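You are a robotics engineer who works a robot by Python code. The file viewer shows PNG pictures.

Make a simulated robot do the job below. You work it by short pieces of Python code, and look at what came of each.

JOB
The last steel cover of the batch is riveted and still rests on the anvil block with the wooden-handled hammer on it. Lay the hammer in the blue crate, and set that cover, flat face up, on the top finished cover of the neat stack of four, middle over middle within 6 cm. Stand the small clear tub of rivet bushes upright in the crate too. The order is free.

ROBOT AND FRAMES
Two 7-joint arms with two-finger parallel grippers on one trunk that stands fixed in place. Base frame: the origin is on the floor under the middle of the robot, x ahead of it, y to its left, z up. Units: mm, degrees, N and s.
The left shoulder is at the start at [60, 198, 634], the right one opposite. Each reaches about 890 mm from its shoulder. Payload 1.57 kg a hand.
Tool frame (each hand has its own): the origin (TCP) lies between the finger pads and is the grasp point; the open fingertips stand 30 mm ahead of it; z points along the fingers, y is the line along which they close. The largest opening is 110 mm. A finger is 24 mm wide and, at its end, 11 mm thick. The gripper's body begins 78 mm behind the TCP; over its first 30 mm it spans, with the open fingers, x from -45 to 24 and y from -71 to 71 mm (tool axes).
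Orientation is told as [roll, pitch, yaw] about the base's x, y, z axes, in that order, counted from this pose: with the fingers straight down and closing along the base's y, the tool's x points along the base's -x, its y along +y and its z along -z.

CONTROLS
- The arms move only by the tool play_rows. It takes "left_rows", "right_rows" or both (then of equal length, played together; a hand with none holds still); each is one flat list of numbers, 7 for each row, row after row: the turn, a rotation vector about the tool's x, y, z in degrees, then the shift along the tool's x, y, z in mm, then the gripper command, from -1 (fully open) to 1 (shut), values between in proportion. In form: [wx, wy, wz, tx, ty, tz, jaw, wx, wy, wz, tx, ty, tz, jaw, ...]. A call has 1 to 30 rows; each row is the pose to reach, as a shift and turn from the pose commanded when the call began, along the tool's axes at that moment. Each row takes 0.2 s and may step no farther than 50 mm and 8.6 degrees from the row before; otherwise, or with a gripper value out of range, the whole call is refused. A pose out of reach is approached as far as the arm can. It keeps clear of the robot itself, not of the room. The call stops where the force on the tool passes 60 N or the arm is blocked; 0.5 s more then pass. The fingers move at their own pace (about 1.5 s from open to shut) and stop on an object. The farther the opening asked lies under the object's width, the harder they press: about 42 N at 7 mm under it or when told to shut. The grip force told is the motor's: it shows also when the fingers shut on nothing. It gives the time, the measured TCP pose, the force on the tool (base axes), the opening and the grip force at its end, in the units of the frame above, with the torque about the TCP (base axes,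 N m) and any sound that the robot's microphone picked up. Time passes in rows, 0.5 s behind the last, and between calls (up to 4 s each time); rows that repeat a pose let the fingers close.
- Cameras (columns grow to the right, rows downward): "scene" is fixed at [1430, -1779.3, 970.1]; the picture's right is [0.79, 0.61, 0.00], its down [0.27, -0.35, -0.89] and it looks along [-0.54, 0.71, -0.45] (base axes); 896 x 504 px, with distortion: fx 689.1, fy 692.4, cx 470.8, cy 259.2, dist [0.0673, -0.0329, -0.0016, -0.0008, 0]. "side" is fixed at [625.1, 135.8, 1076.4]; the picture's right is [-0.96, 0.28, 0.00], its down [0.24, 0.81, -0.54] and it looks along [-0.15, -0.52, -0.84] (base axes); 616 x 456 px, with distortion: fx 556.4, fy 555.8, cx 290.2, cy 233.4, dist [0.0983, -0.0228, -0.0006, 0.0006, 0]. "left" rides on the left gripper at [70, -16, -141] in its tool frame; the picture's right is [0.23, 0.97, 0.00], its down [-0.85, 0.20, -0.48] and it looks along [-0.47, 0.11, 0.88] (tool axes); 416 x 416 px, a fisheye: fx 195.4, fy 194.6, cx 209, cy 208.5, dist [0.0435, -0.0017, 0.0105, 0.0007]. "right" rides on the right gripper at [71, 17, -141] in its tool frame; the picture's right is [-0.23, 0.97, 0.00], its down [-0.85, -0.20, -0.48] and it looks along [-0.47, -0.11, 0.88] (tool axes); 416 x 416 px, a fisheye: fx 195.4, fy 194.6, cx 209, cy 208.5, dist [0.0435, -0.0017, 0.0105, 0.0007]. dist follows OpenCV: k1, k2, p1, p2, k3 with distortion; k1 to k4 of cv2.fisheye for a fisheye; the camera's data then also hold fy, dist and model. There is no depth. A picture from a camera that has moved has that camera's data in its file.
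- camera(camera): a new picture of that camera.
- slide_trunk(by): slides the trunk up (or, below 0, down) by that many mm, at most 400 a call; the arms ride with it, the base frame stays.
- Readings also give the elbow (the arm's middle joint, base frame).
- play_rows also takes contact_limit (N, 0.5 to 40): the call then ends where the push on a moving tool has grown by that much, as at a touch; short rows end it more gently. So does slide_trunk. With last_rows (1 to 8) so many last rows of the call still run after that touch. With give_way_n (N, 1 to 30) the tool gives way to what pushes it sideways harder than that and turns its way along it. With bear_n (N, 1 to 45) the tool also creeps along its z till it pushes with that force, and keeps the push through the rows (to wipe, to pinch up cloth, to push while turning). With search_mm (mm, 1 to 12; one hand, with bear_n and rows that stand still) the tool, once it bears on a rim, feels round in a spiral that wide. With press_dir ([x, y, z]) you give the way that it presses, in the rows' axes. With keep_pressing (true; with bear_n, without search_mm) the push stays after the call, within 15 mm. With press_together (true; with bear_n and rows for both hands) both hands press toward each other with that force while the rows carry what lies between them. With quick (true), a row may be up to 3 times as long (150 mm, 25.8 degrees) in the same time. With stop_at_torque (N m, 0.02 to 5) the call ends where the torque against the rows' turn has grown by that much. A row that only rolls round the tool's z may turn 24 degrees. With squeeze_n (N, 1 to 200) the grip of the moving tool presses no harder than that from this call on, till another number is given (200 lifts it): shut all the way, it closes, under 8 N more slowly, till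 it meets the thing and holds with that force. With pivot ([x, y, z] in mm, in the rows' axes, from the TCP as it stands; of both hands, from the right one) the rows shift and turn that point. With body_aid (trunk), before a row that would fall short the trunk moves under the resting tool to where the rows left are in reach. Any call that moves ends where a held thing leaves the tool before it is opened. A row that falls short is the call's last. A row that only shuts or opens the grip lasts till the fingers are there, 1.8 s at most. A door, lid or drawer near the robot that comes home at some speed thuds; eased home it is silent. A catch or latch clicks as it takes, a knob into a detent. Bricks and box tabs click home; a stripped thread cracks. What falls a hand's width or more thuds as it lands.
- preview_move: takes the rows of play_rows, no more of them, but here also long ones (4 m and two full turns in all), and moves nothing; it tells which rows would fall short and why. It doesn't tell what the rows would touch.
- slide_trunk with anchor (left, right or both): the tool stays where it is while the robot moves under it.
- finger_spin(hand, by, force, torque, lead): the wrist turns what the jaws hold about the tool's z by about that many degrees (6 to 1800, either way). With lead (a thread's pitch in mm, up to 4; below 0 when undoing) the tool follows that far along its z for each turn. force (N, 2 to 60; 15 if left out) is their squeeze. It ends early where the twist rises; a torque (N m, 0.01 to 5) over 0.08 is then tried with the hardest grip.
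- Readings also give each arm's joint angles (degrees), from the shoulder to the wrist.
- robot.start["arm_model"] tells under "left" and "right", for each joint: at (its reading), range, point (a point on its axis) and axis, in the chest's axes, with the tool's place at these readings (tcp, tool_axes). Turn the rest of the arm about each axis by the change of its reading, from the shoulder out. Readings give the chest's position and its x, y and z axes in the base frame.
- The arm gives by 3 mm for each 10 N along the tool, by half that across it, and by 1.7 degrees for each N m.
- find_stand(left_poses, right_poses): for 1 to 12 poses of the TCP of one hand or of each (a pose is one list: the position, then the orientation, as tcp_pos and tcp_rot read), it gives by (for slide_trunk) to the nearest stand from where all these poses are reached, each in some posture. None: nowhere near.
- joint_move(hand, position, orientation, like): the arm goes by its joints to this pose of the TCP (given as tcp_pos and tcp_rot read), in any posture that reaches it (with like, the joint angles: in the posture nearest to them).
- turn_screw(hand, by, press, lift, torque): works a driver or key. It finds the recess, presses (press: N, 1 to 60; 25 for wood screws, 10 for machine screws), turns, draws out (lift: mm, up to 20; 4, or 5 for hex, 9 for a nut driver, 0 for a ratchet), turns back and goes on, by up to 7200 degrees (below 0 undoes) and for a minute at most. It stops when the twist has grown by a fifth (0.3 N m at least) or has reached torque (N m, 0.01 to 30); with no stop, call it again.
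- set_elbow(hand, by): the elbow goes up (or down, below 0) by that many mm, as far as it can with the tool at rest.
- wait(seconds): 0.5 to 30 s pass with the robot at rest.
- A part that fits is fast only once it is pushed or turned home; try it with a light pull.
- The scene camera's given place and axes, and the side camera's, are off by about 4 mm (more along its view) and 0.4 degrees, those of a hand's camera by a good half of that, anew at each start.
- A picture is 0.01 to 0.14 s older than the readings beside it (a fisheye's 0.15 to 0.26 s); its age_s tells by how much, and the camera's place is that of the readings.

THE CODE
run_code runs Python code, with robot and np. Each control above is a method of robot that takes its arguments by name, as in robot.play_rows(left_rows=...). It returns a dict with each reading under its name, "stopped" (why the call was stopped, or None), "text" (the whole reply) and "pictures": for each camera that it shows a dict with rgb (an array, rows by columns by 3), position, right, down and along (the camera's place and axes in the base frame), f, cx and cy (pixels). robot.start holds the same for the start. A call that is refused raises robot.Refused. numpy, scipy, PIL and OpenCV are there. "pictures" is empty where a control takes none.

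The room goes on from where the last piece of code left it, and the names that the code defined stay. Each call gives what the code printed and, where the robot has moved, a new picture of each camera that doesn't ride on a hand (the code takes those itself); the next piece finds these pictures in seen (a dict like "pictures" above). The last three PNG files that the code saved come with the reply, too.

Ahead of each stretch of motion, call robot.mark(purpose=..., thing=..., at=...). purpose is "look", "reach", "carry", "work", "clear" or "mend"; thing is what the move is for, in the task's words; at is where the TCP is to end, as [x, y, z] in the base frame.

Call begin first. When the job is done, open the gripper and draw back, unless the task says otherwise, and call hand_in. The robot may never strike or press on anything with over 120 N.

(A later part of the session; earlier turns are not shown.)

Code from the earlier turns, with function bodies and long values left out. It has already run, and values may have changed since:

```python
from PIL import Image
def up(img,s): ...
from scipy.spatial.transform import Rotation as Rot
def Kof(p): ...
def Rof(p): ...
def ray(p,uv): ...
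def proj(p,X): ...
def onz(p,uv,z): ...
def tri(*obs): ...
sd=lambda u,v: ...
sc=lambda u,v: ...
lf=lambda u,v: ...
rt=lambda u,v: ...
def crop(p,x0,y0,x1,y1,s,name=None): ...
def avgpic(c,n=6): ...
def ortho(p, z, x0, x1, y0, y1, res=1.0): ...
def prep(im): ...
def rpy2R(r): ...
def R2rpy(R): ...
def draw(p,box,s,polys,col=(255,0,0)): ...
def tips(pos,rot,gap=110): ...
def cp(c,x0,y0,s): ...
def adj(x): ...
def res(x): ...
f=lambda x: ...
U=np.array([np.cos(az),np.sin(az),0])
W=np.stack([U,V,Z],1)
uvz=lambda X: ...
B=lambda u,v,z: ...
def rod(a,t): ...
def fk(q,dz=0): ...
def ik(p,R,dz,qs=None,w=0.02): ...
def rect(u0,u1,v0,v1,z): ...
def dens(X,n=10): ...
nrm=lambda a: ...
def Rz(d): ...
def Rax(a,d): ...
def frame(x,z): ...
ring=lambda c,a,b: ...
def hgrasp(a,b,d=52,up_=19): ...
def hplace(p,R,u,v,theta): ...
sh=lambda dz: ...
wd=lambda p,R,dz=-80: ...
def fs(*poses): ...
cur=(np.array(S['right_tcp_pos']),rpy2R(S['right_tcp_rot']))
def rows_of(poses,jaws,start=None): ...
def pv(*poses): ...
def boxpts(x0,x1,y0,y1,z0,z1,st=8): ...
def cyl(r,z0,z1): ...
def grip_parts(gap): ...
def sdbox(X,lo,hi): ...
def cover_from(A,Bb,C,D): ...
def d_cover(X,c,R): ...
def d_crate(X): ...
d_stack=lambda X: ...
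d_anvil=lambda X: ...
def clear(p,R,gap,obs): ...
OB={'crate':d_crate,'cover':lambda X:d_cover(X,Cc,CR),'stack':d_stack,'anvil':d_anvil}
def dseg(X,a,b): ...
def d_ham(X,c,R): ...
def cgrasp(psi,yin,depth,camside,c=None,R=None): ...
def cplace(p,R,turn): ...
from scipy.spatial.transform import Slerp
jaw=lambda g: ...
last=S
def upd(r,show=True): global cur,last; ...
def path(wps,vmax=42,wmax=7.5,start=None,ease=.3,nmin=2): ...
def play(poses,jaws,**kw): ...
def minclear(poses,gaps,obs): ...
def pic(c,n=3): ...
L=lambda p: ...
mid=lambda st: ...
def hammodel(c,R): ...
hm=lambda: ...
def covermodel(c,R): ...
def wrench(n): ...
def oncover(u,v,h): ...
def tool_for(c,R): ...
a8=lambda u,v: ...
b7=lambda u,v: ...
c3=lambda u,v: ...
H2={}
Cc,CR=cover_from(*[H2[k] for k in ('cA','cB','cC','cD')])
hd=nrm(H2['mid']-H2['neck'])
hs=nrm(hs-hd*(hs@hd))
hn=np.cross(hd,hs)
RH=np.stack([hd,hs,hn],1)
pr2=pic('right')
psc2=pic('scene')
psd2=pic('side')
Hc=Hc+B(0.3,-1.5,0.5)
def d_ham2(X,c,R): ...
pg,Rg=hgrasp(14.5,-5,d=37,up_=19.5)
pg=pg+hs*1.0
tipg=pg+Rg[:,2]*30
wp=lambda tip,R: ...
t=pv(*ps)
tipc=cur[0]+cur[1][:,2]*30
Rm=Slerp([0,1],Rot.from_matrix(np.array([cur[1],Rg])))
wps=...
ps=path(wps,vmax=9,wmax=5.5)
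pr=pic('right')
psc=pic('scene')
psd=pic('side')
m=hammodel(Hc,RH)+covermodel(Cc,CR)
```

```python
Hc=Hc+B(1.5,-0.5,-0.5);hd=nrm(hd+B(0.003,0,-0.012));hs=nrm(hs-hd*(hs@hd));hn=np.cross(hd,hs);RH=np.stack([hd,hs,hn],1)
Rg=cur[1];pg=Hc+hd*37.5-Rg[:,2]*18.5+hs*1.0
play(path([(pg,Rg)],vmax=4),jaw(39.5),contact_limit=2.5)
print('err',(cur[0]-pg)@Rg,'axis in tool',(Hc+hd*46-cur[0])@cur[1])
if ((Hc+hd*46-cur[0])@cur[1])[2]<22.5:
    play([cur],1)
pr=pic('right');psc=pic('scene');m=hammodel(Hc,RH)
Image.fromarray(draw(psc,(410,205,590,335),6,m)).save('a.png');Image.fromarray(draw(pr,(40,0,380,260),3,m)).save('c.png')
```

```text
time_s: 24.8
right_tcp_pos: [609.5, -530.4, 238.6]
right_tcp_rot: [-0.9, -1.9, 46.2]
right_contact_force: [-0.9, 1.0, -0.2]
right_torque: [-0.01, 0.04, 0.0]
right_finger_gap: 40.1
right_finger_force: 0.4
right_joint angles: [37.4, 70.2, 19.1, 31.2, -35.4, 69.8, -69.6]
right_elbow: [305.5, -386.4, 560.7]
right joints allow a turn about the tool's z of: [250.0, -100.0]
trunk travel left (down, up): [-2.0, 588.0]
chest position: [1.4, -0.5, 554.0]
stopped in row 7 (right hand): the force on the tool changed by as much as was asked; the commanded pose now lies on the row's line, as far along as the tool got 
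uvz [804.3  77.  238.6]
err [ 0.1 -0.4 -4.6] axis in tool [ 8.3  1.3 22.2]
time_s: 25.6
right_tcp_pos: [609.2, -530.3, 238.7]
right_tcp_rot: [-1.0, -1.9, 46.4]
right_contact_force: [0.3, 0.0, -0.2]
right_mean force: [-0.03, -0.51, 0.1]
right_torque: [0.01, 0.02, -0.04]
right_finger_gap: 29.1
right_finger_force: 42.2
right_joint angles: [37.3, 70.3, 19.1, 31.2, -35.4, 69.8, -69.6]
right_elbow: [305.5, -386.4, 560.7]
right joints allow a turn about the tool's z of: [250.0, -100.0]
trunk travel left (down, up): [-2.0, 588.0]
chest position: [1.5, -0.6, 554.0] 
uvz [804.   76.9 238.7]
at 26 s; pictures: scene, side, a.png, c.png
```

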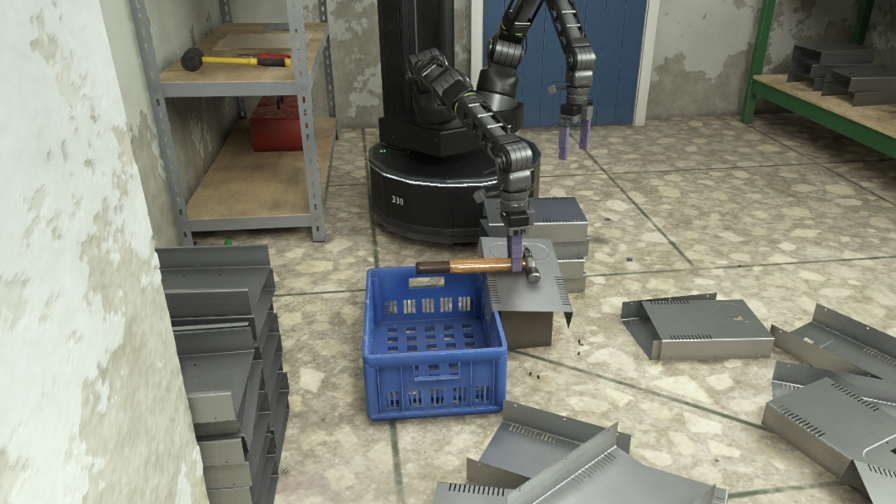

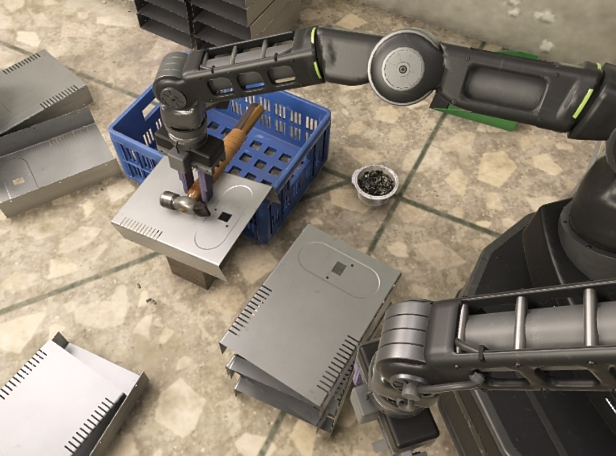

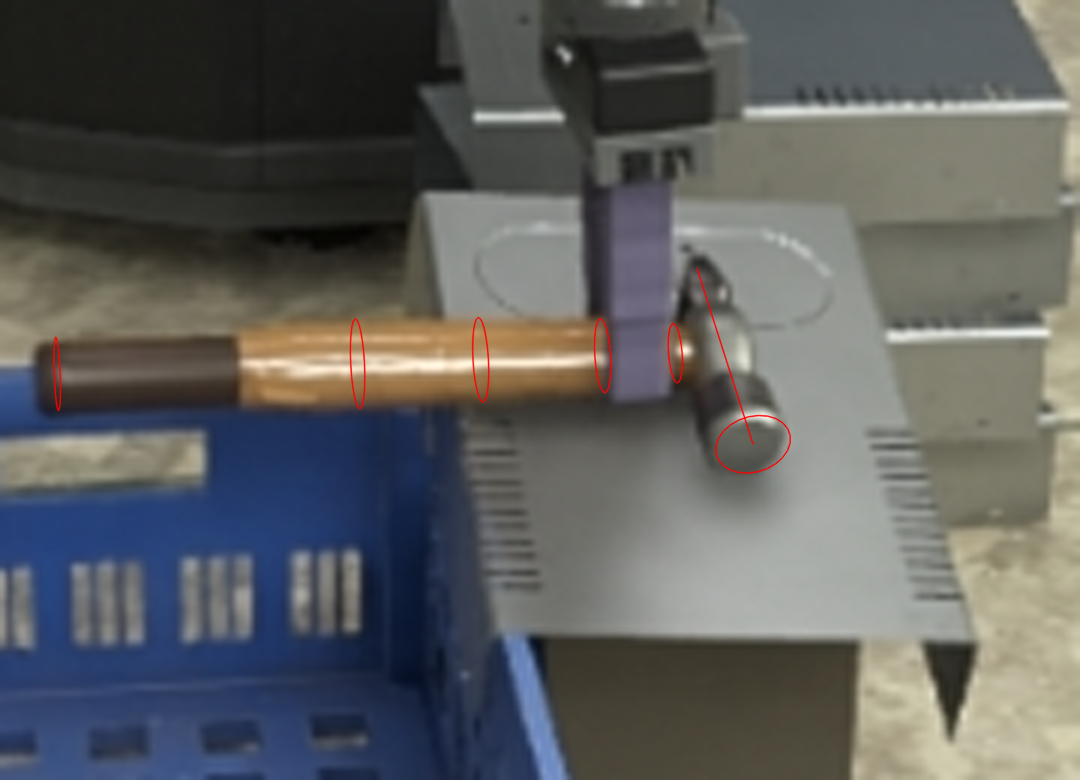

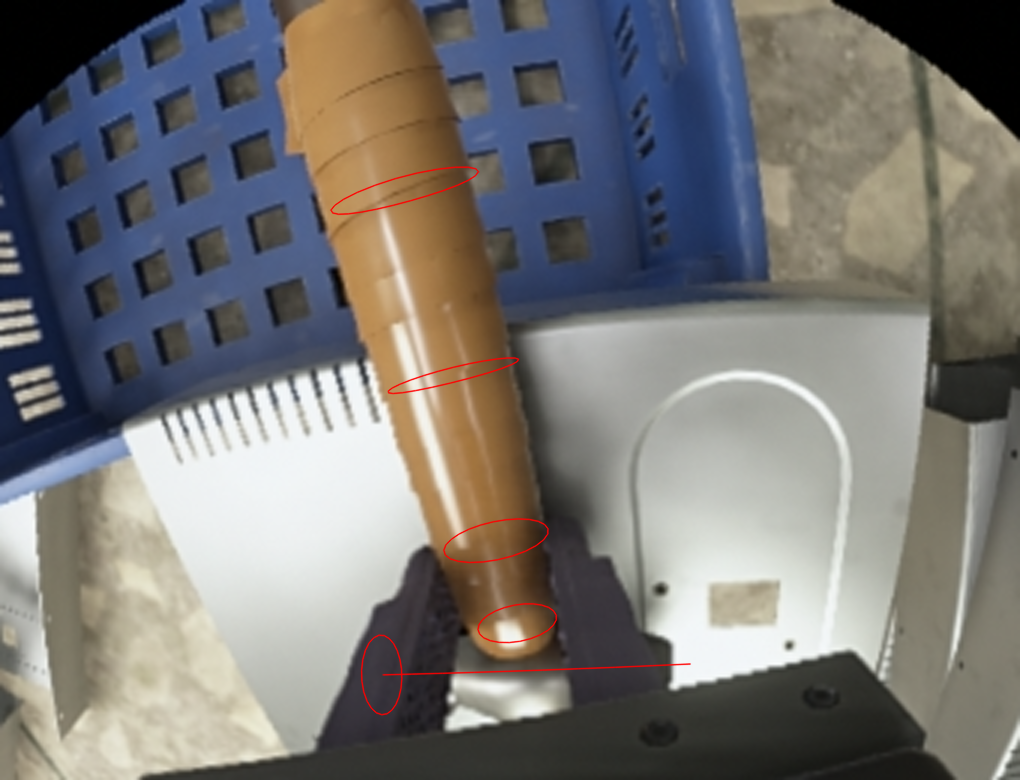

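```python
pg,Rg=cur
hl=(Rg.T@(Hc-pg),Rg.T@RH)
robot.mark(purpose='carry',thing='wooden-handled hammer',at=L(B(782,-88,57)))
play(path([(pg+B(-4,-6,32),Rg)],vmax=10),1)
pr=pic('right');psc=pic('scene')
Image.fromarray(draw(pr,(40,0,380,260),3,hm())).save('a.png')
Image.fromarray(draw(psc,(410,195,590,335),6,hm()+covermodel(Cc,CR))).save('b.png')
```

```text
time_s: 27.3
right_tcp_pos: [601.7, -531.2, 270.5]
right_tcp_rot: [-1.1, -1.9, 46.4]
right_contact_force: [-0.1, -0.4, -6.0]
right_torque: [0.04, 0.03, -0.01]
right_finger_gap: 28.7
right_finger_force: 42.3
right_joint angles: [38.3, 63.1, 19.1, 39.8, -35.0, 69.0, -67.8]
right_elbow: [293.0, -393.9, 597.3]
right joints allow a turn about the tool's z of: [250.0, -110.0]
trunk travel left (down, up): [-2.0, 588.0]
chest position: [1.7, -0.8, 554.0] 
uvz [799.5  70.8 270.5]
at 27 s; pictures: scene, side, a.png, b.png
```

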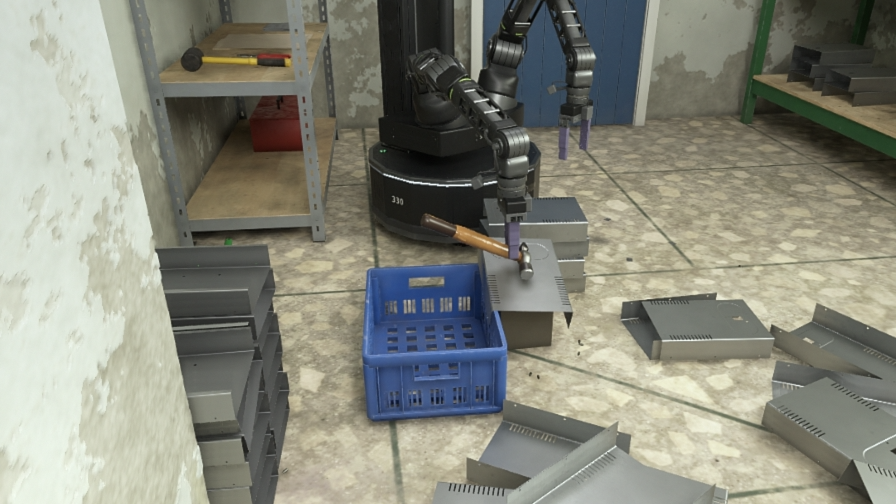

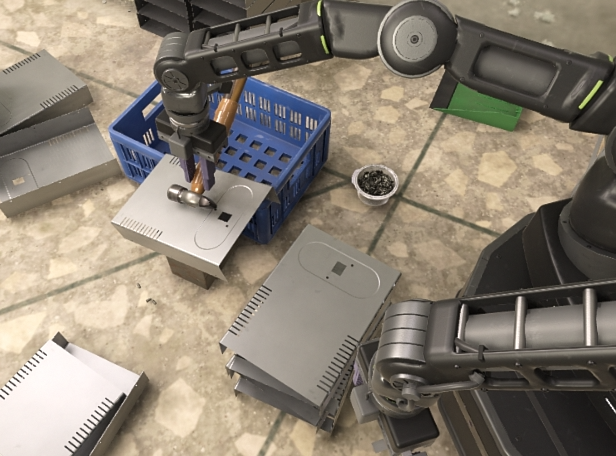

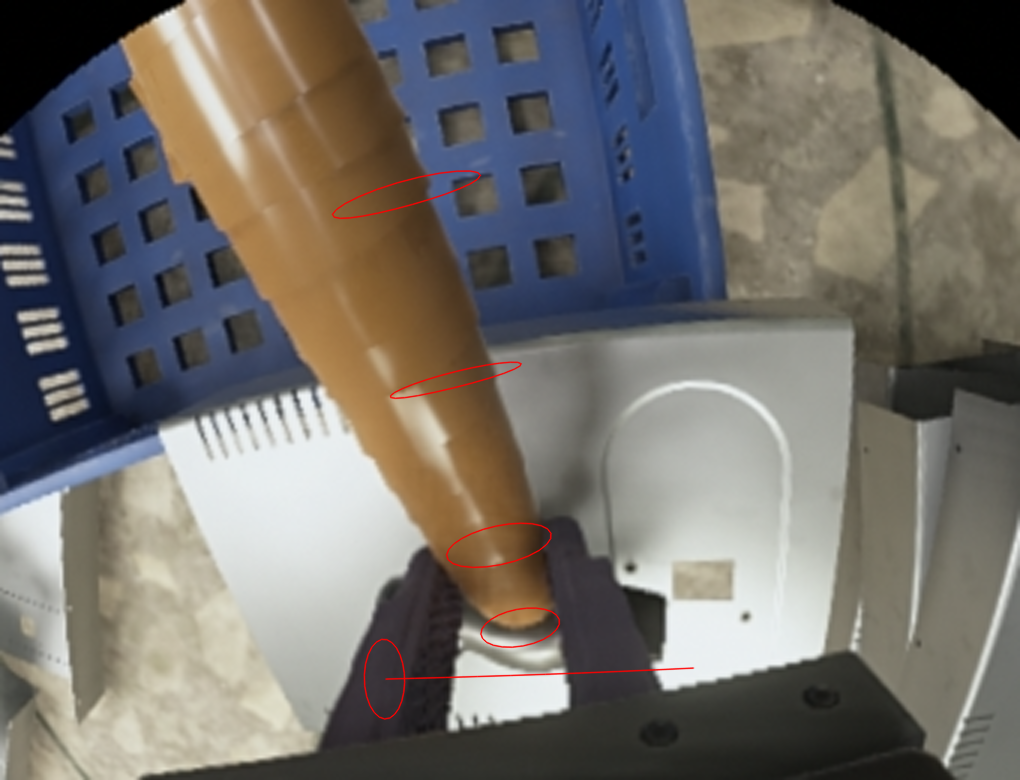

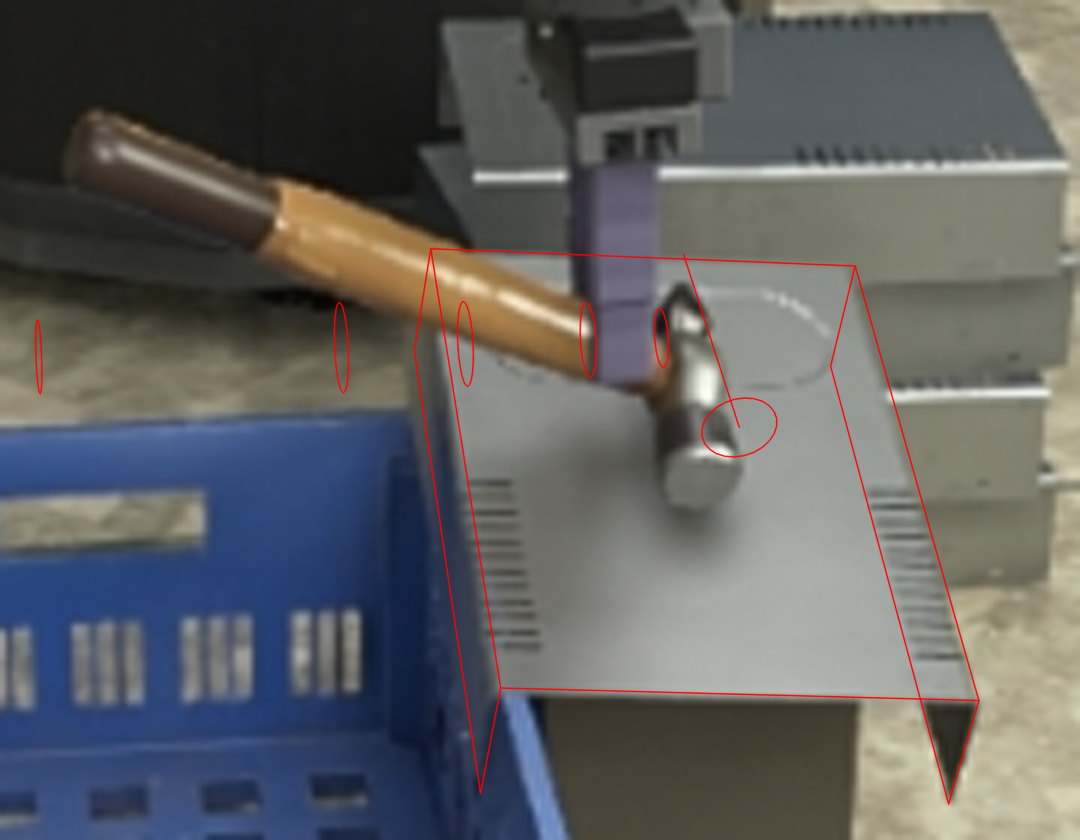

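```python
pr0=pr
pr=pic('right');psc=pic('scene');psd=pic('side')
print('change',np.abs(pr['rgb'].astype(float)-pr0['rgb']).mean())
crop(psc,410,195,590,335,8,'a.png');crop(psd,130,60,290,250,7,'b.png');crop(pr,0,0,416,416,3,'c.png')
```

```text
change 1.0348403599605522
at 27 s; pictures: a.png, b.png, c.png
```

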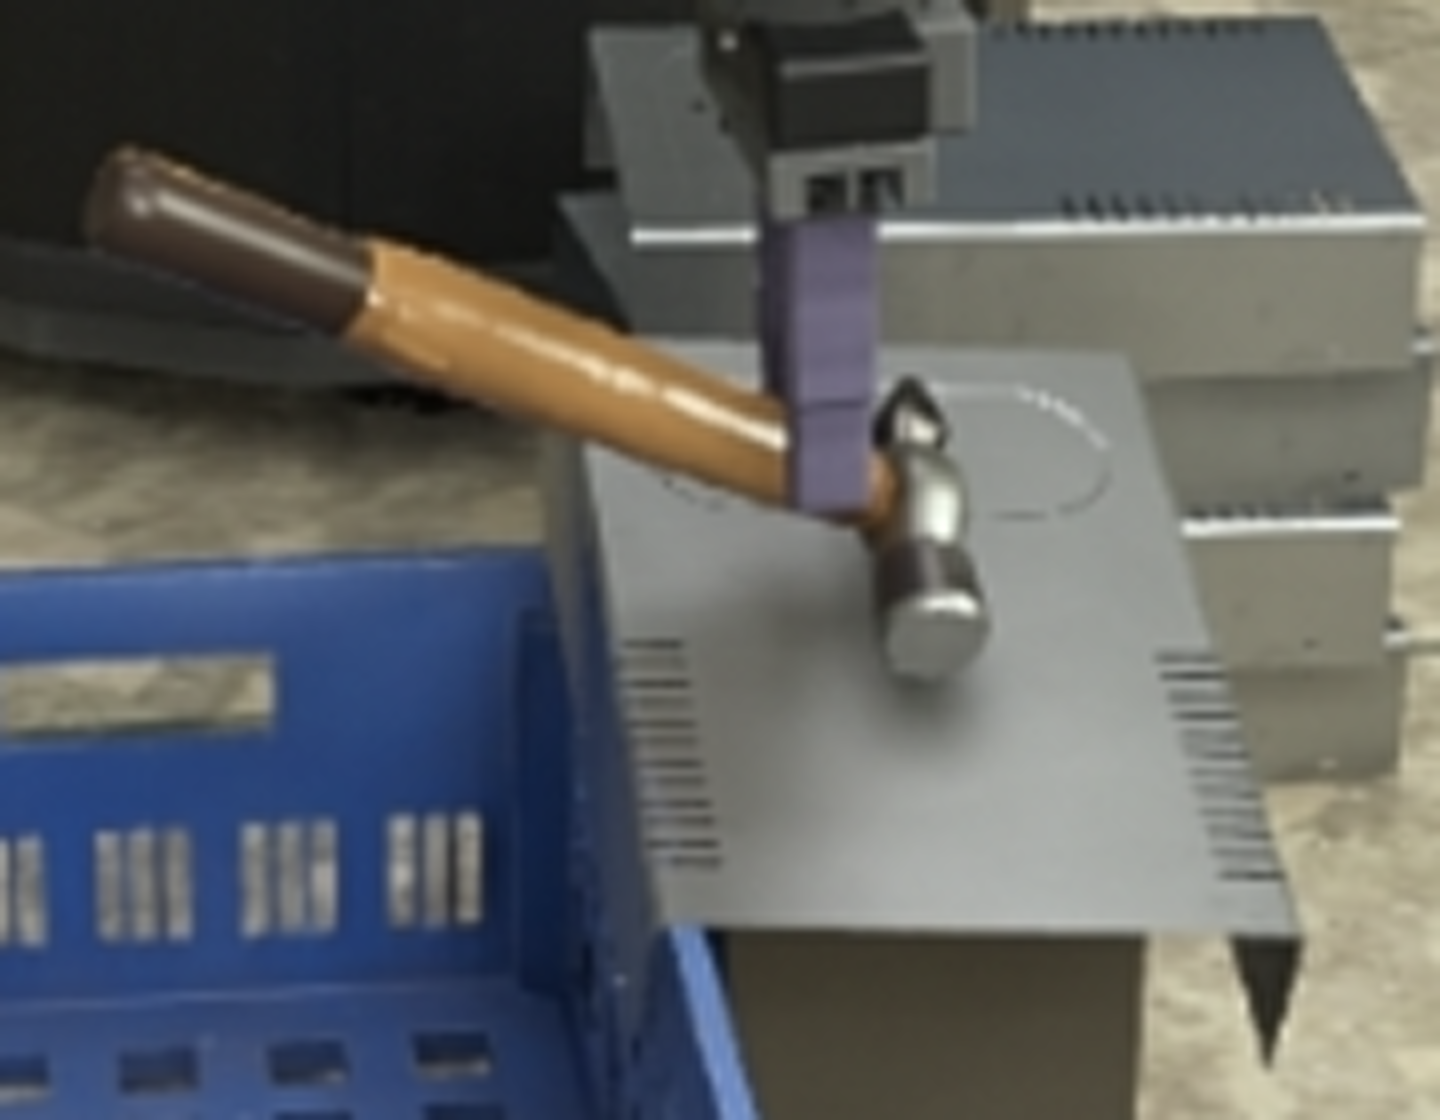

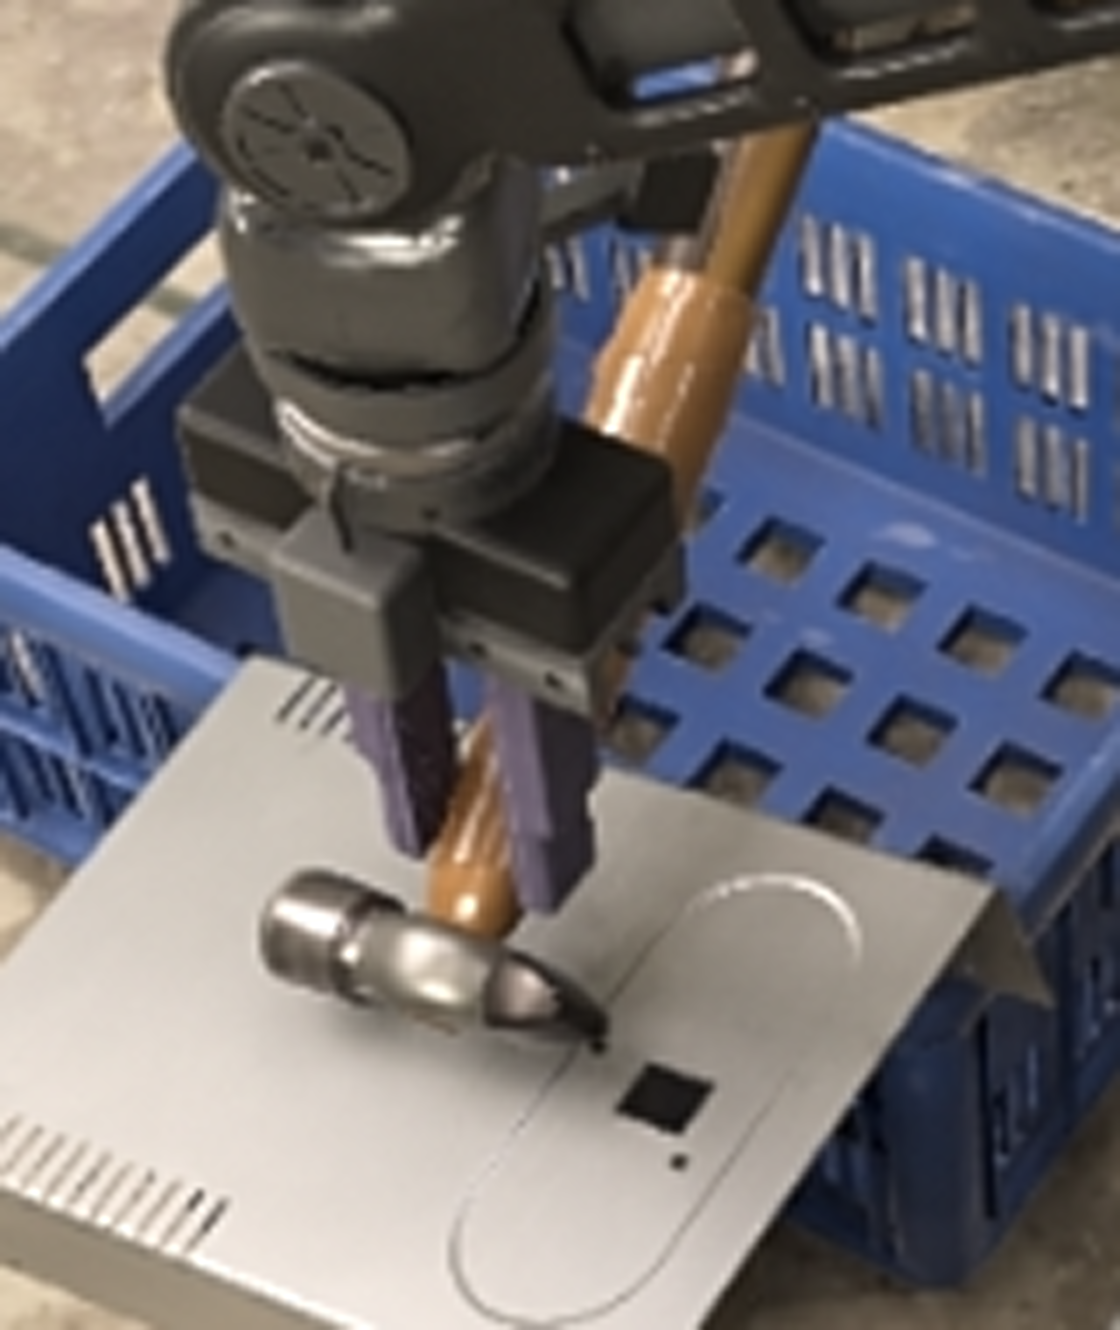

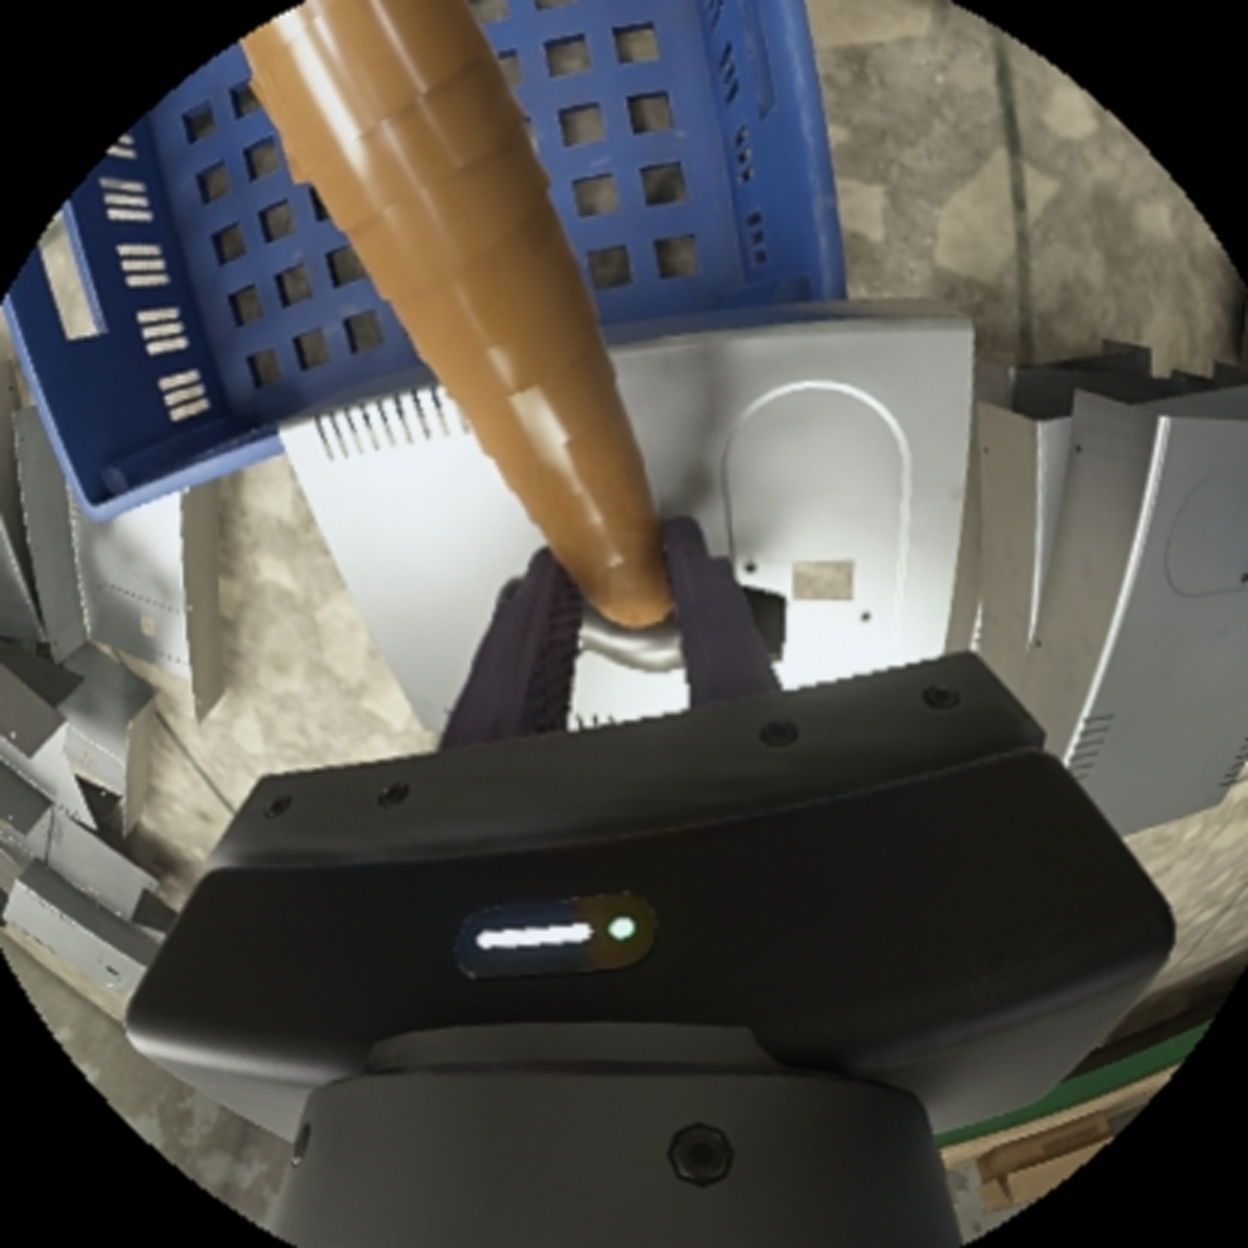

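```python
a8=lambda u,v:(psc,((u+.5)/8-.5+410,(v+.5)/8-.5+195)); b7=lambda u,v:(psd,((u+.5)/7-.5+130,(v+.5)/7-.5+60)); c3=lambda u,v:(pr,((u+.5)/3-.5,(v+.5)/3-.5))
H2={}
for k,o in {'cA':[a8(663,920),b7(247,656),c3(277,426)],'cB':[a8(1304,936),(psd,(110.5,221.6))],'cC':[a8(1128,352),(psd,(218,265.5))],'cD':[a8(567,336),b7(995,881),c3(973,320)],
 'face':[a8(937,640),b7(282,925)],'peen':[a8(910,395),b7(605,1025)],'neck':[a8(880,495),b7(465,925),c3(628,608)],'mid':[a8(360,288),b7(697,297)]}.items():
    H2[k],e=tri(*o);print(k,uvz(H2[k]),e)
Cc,CR=cover_from(*[H2[k] for k in ('cA','cB','cC','cD')]);print(uvz(Cc),(W.T@CR)*100)
for k in ('face','peen','neck','mid'):print(k,(H2[k]-Cc)@CR)
hd2=nrm(H2['mid']-H2['neck']);hs2=nrm(H2['face']-H2['peen']);print(hd2@hs2);hs2=nrm(hs2-hd2*(hs2@hd2));RH2=np.stack([hd2,hs2,np.cross(hd2,hs2)],1);Hc2=H2['mid']-hd2*196.5
print(uvz(Hc2),uvz(hd2)*100,uvz(hs2)*100,'tool',hd2@cur[1]*100,hs2@cur[1]*100)
for d in (0,30,40,50,60):print(d,(Hc2+hd2*d-cur[0])@cur[1],uvz(Hc2+hd2*d))
m=hammodel(Hc2,RH2)
Image.fromarray(np.hstack([draw(psc,(410,185,590,335),5,m),draw(psd,(130,80,270,230),5,m)])).save('a.png');Image.fromarray(draw(pr,(40,0,380,260),3,m)).save('b.png')
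```

```text
cA [943.6   4.9 173.3] [0.9 2.  1.6]
cB [939.7 191.  155.9] [0.1 0.1]
cC [677.7 192.9 218.9] [1.1 1.1]
cD [680.9   7.1 235.2] [0.9 0.3 0.6]
face [851.8  99.7 209.5] [1.7 1.7]
peen [742.8 104.9 240. ] [3.4 3.4]
neck [799.4  89.  232.2] [0.3 2.6 2.6]
mid [817.6 -69.4 315.7] [0. 0.]
[810.5  99.  195.8] [[ 97.3  -1.4  23.1]
 [ -0.8  99.6   9.2]
 [-23.1  -9.1  96.9]]
face [37.  -1.1 22.9]
peen [-76.1   2.8  27.7]
neck [-19.1 -13.   31.8]
mid [ -19.6 -178.7  102.2]
0.012099849295657272
[797.8 103.6 224.6] [ 10.1 -88.   46.4] [ 96.1  -3.5 -27.5] tool [ 86.8  -6.6 -49.2] [  9.2 -95.3  29. ]
0 [-31.3   1.   47. ] [797.8 103.6 224.6]
30 [-5.2 -1.  32.2] [800.8  77.2 238.5]
40 [ 3.5 -1.6 27.3] [801.8  68.4 243.1]
50 [12.1 -2.3 22.4] [802.8  59.6 247.8]
60 [20.8 -2.9 17.5] [803.8  50.8 252.4]
at 27 s; pictures: a.png, b.png
```

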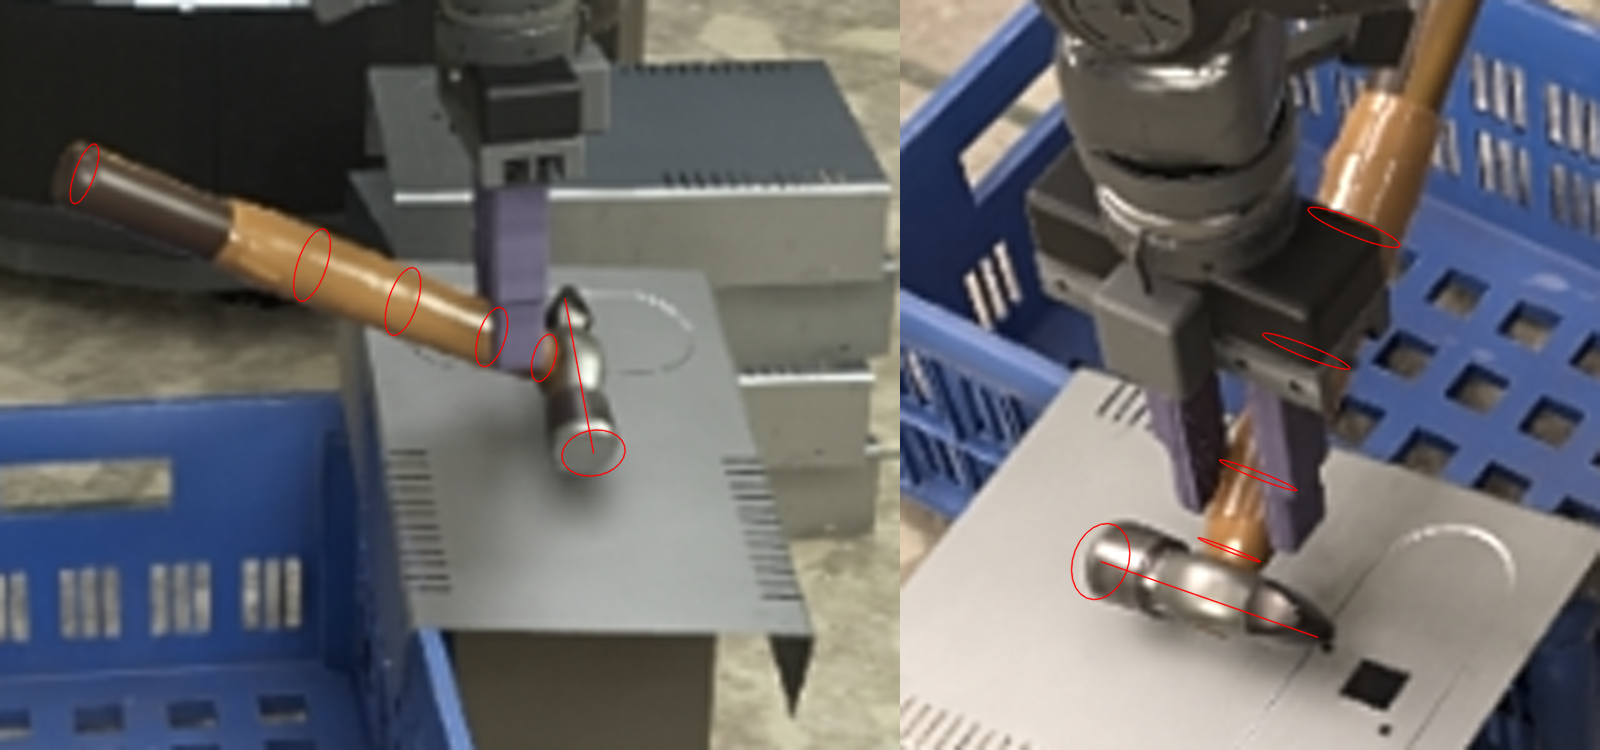

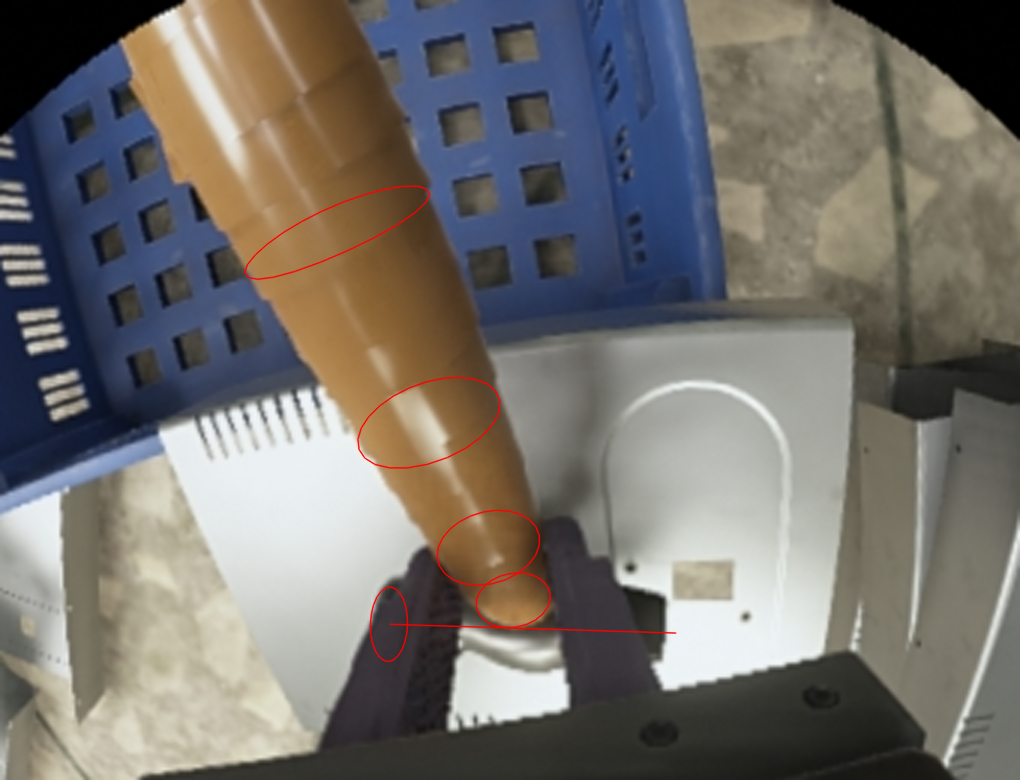

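```python
hl=(cur[1].T@(Hc2-cur[0]),cur[1].T@RH2)
R1=Rz(8)@Rax(U,-14)@cur[1]
print('elev',np.degrees(np.arcsin((R1@hl[1])[2,0])))
wps=[(B(792,70,295),Rz(2)@Rax(U,-8)@cur[1]),(B(782,55,318),R1)]
ps=path(wps,vmax=13,wmax=4)
for p,R in ps:print(round(wd(p,R)),((p+R@hl[0]-Cc)@CR)[2].round(1),end=' | ')
t=pv(*ps);print(t);assert 'every row' in t
play(ps,1)
pr=pic('right');psc=pic('scene')
Image.fromarray(draw(pr,(40,0,380,260),3,hm())).save('a.png')
Image.fromarray(draw(psc,(410,165,590,335),6,hm()+covermodel(Cc,CR))).save('b.png')
```

```text
elev 41.51780766643958
630 27.4 | 630 32.3 | 630 39.6 | 627 47.4 | 622 53.4 | 618 56.5 | 617 57.7 | every row is in reach
time_s: 28.9
right_tcp_pos: [579.8, -528.2, 317.7]
right_tcp_rot: [-0.5, 12.0, 54.5]
right_contact_force: [0.4, 0.8, -6.2]
right_torque: [0.02, 0.02, -0.02]
right_finger_gap: 28.7
right_finger_force: 41.8
right_joint angles: [31.8, 55.8, 13.0, 48.2, -42.7, 74.0, -67.0]
right_elbow: [298.3, -375.1, 640.6]
right joints allow a turn about the tool's z of: [250.0, -110.0]
trunk travel left (down, up): [-2.0, 588.0]
chest position: [1.6, -0.7, 554.0] 
uvz [782.3  57.  317.7]
at 29 s; pictures: scene, side, a.png, b.png
```

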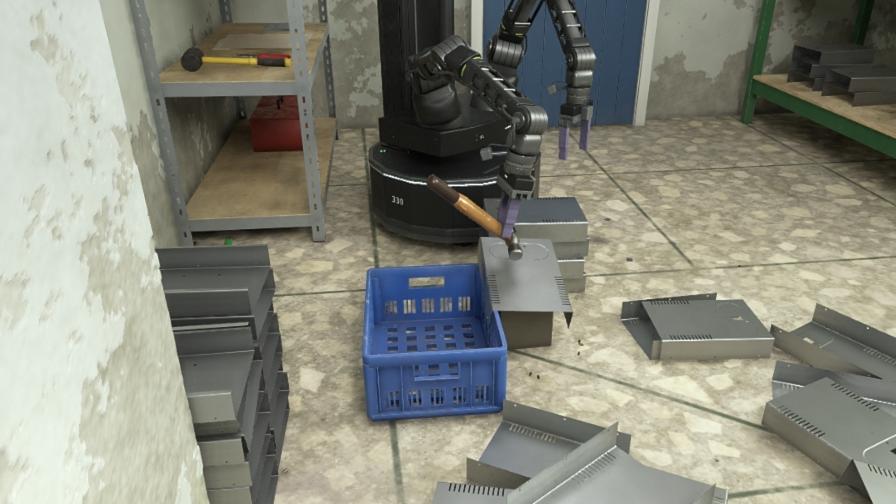

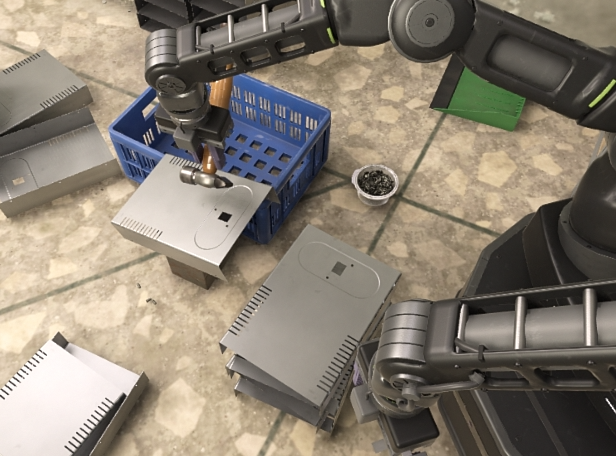

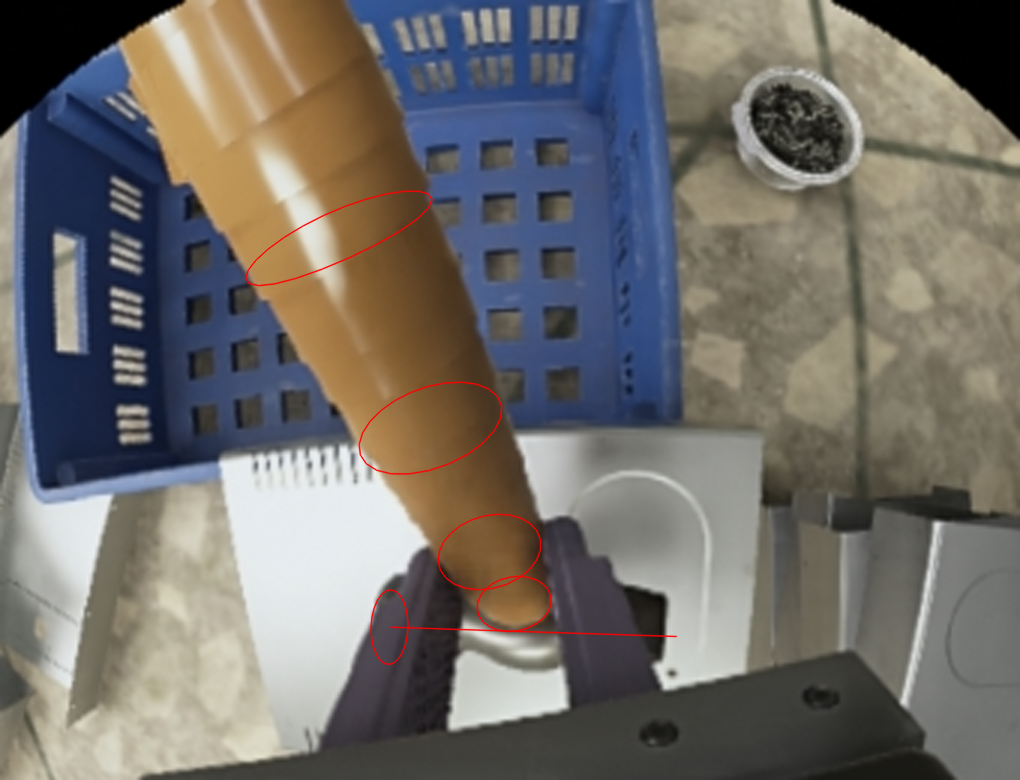

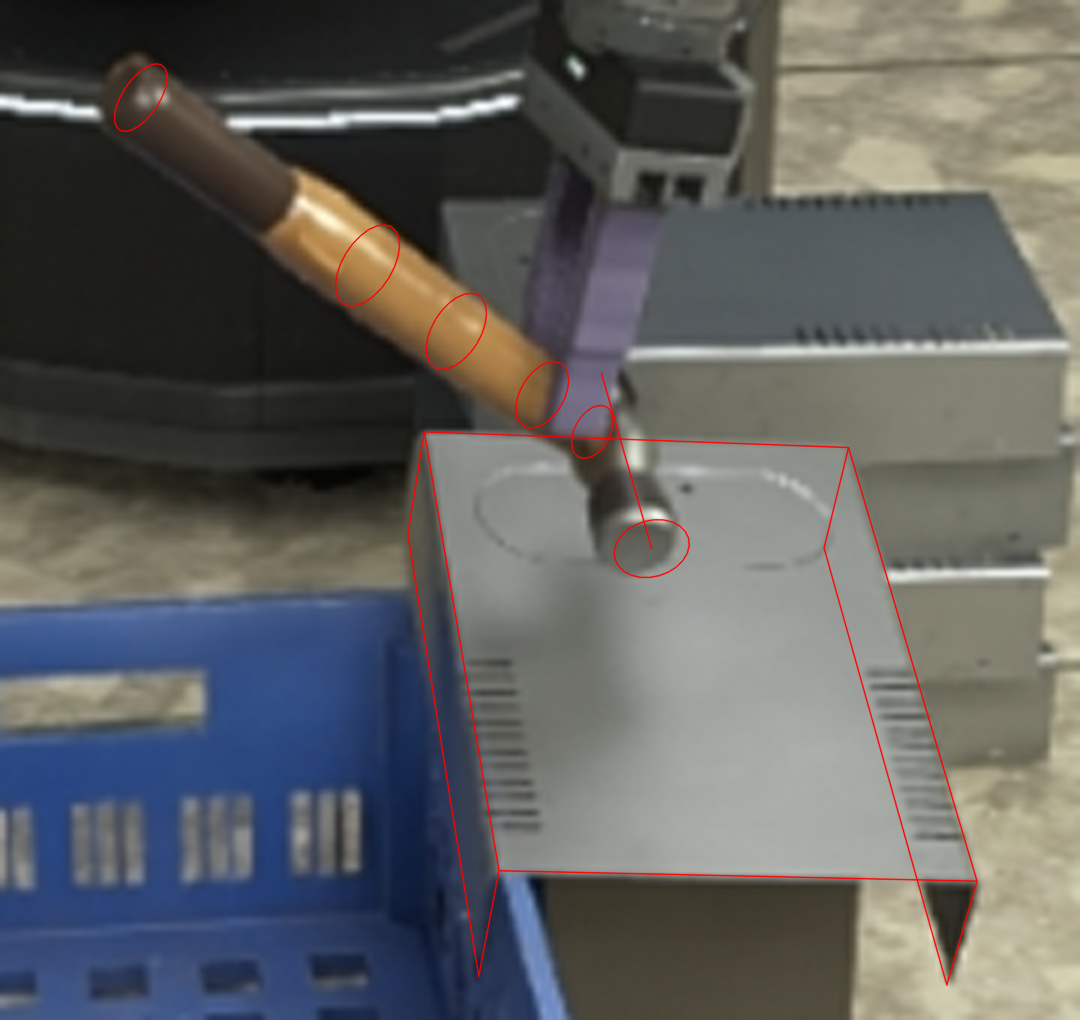

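```python
pvt=hl[0]+hl[1][:,0]*50
def final_pose(u,v,theta,b):
    hl1=Rax([0,1,0],-(29.5+b))@hl[1]
    Rh=Rz(-theta)@W;Rt=Rh@hl1.T
    return B(u,v,34)+Rh[:,0]*50-Rt@pvt,Rt
HP=np.vstack(hammodel(np.zeros(3),np.eye(3))+[ring(np.array([0,y,0.]),np.array([r,0,0.]),np.array([0,0,r*1.])) for y,r in [(-56,14),(-25,18),(0,20),(30,16)]]+[ring(np.array([280,0,0.]),np.array([0,15,0.]),np.array([0,0,15.]))])
def hclear(p,R):
    X=(HP@hl[1].T+hl[0])@R.T+p;return {k:round(float(OB[k](X).min())) for k in ('crate','cover')},round(X[:,2].min())
OB.pop('ham',None)
pp,Rp=final_pose(752,-72,16,3.5)
print(uvz(pp),uvz(Rp[:,2])*100,wd(pp,Rp),clear(pp,Rp,50,OB))
hc_off=Rp@hl[0]
ptd=B(749,-72,39)-hc_off
print('touch',uvz(ptd),clear(ptd,Rp,30,OB),hclear(ptd,Rp),(W.T@Rp@hl[1])*100)
Rc_=Rax(Rp[:,1],6)@Rp
Rm=Slerp([0,1],Rot.from_matrix(np.array([cur[1],Rc_])))
above=ptd+B(1,-2,22)
wps=[(B(788,-45,316),Rm(.45).as_matrix()),(B(795,-98,270),Rm(.9).as_matrix()),(B(795,-100,210),Rc_),(above,Rp)]
ps=path(wps,vmax=26,wmax=6)
q=np.array(last['right_joint angles'])
for p,R in ps:
    q,e=ik(p,R,-80,q);print(uvz(p),round(wd(p,R)),'el',round(np.degrees(np.arcsin((R@hl[1])[2,0]))),hclear(p,R),min(clear(p,R,30,OB).values()),q[4:])
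t=pv(*(ps+[(ptd,Rp),(pp,Rp)]));print(len(ps),t)
ok='every row' in t and all(min(hclear(*a)[0].values())>=8 and min(clear(*a,30,OB).values())[0]>=6 for a in ps)
print(ok)
if ok:
    robot.mark(purpose='carry',thing='wooden-handled hammer',at=L(pp))
    play(ps,1);print('err',uvz(cur[0]-above))
    pr=pic('right');psc=pic('scene')
    Image.fromarray(draw(pr,(0,0,416,300),3,hm())).save('a.png')
    Image.fromarray(draw(psc,(350,220,590,420),5,hm()+covermodel(Cc,CR))).save('b.png')
```

```text
[784.9 -89.5  54.2] [ 13.9  26.5 -95.4] 628.2546105932564 {'crate': (5.9, 'body'), 'cover': (40.0, 'body'), 'stack': (172.2, 'body'), 'anvil': (63.0, 'body')}
touch [772.  -94.6  85.3] {'crate': (-3.0, 'body'), 'cover': (46.3, 'body'), 'stack': (165.3, 'body'), 'anvil': (68.1, 'body')} ({'crate': -1, 'cover': 101}, 19) [[ 76.5  43.7 -47.3]
 [-37.7  90.   22. ]
 [ 52.2   1.   85.3]]
[782.5  51.2 317.7] 613 el 41 ({'crate': 87, 'cover': 37}, 236) (70.0, 'fing') [-42.9  72.6 -68.1]
[783.1  37.2 317.7] 604 el 41 ({'crate': 82, 'cover': 36}, 237) (68.5, 'fing') [-43.2  69.1 -70.8]
[784.1  15.6 317.5] 590 el 40 ({'crate': 75, 'cover': 35}, 238) (66.2, 'fing') [-43.5  64.1 -75.8]
[785.3  -6.4 317.2] 578 el 39 ({'crate': 72, 'cover': 33}, 240) (67.8, 'fing') [-43.4  59.2 -82.1]
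[786.5 -25.9 316.7] 567 el 38 ({'crate': 71, 'cover': 33}, 241) (75.5, 'fing') [-43.  55. -89.]
[787.8 -42.5 316.1] 560 el 38 ({'crate': 72, 'cover': 38}, 242) (83.5, 'fing') [-42.1  51.4 -96.5]
[789.3 -57.1 313.8] 554 el 37 ({'crate': 72, 'cover': 39}, 242) (87.5, 'fing') [ -40.9   48.3 -104.5]
[791.2 -71.5 307.1] 552 el 37 ({'crate': 68, 'cover': 37}, 237) (88.6, 'fing') [ -39.6   45.6 -113. ]
[793.  -84.1 297. ] 551 el 37 ({'crate': 62, 'cover': 34}, 227) (88.2, 'fing') [ -38.4   43.4 -121.8]
[794.4 -93.5 284.4] 553 el 37 ({'crate': 54, 'cover': 31}, 215) (86.0, 'fing') [ -37.3   41.8 -130.5]
[795.  -98.  270.4] 555 el 37 ({'crate': 45, 'cover': 28}, 201) (81.3, 'fing') [ -36.7   40.7 -138.8]
[795.  -99.3 245.8] 559 el 37 ({'crate': 28, 'cover': 26}, 177) (73.4, 'fing') [ -37.1   39.1 -143.1]
[795.  -99.9 221. ] 564 el 37 ({'crate': 21, 'cover': 24}, 152) (70.5, 'fing') [ -37.7   37.7 -146.6]
[ 794.5 -100.   196.2] 572 el 36 ({'crate': 21, 'cover': 22}, 128) (61.9, 'fing') [ -37.9   37.8 -149.3]
[791.3 -99.6 171.6] 580 el 35 ({'crate': 20, 'cover': 29}, 104) (53.7, 'fing') [ -38.    38.6 -151.1]
[785.8 -98.9 147.4] 587 el 34 ({'crate': 14, 'cover': 44}, 80) (31.7, 'body') [ -37.9   39.1 -152.8]
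[779.4 -97.8 126.1] 593 el 33 ({'crate': 7, 'cover': 63}, 59) (11.8, 'body') [ -37.9   39.5 -154.2]
[775.  -97.  112.8] 596 el 32 ({'crate': 2, 'cover': 76}, 46) (4.7, 'body') [ -37.9   39.8 -155.1]
[773.  -96.6 107.3] 597 el 31 ({'crate': 0, 'cover': 81}, 41) (2.5, 'body') [ -37.9   39.9 -155.5]
19 every row is in reach
False
at 29 s; pictures: scene, side
```

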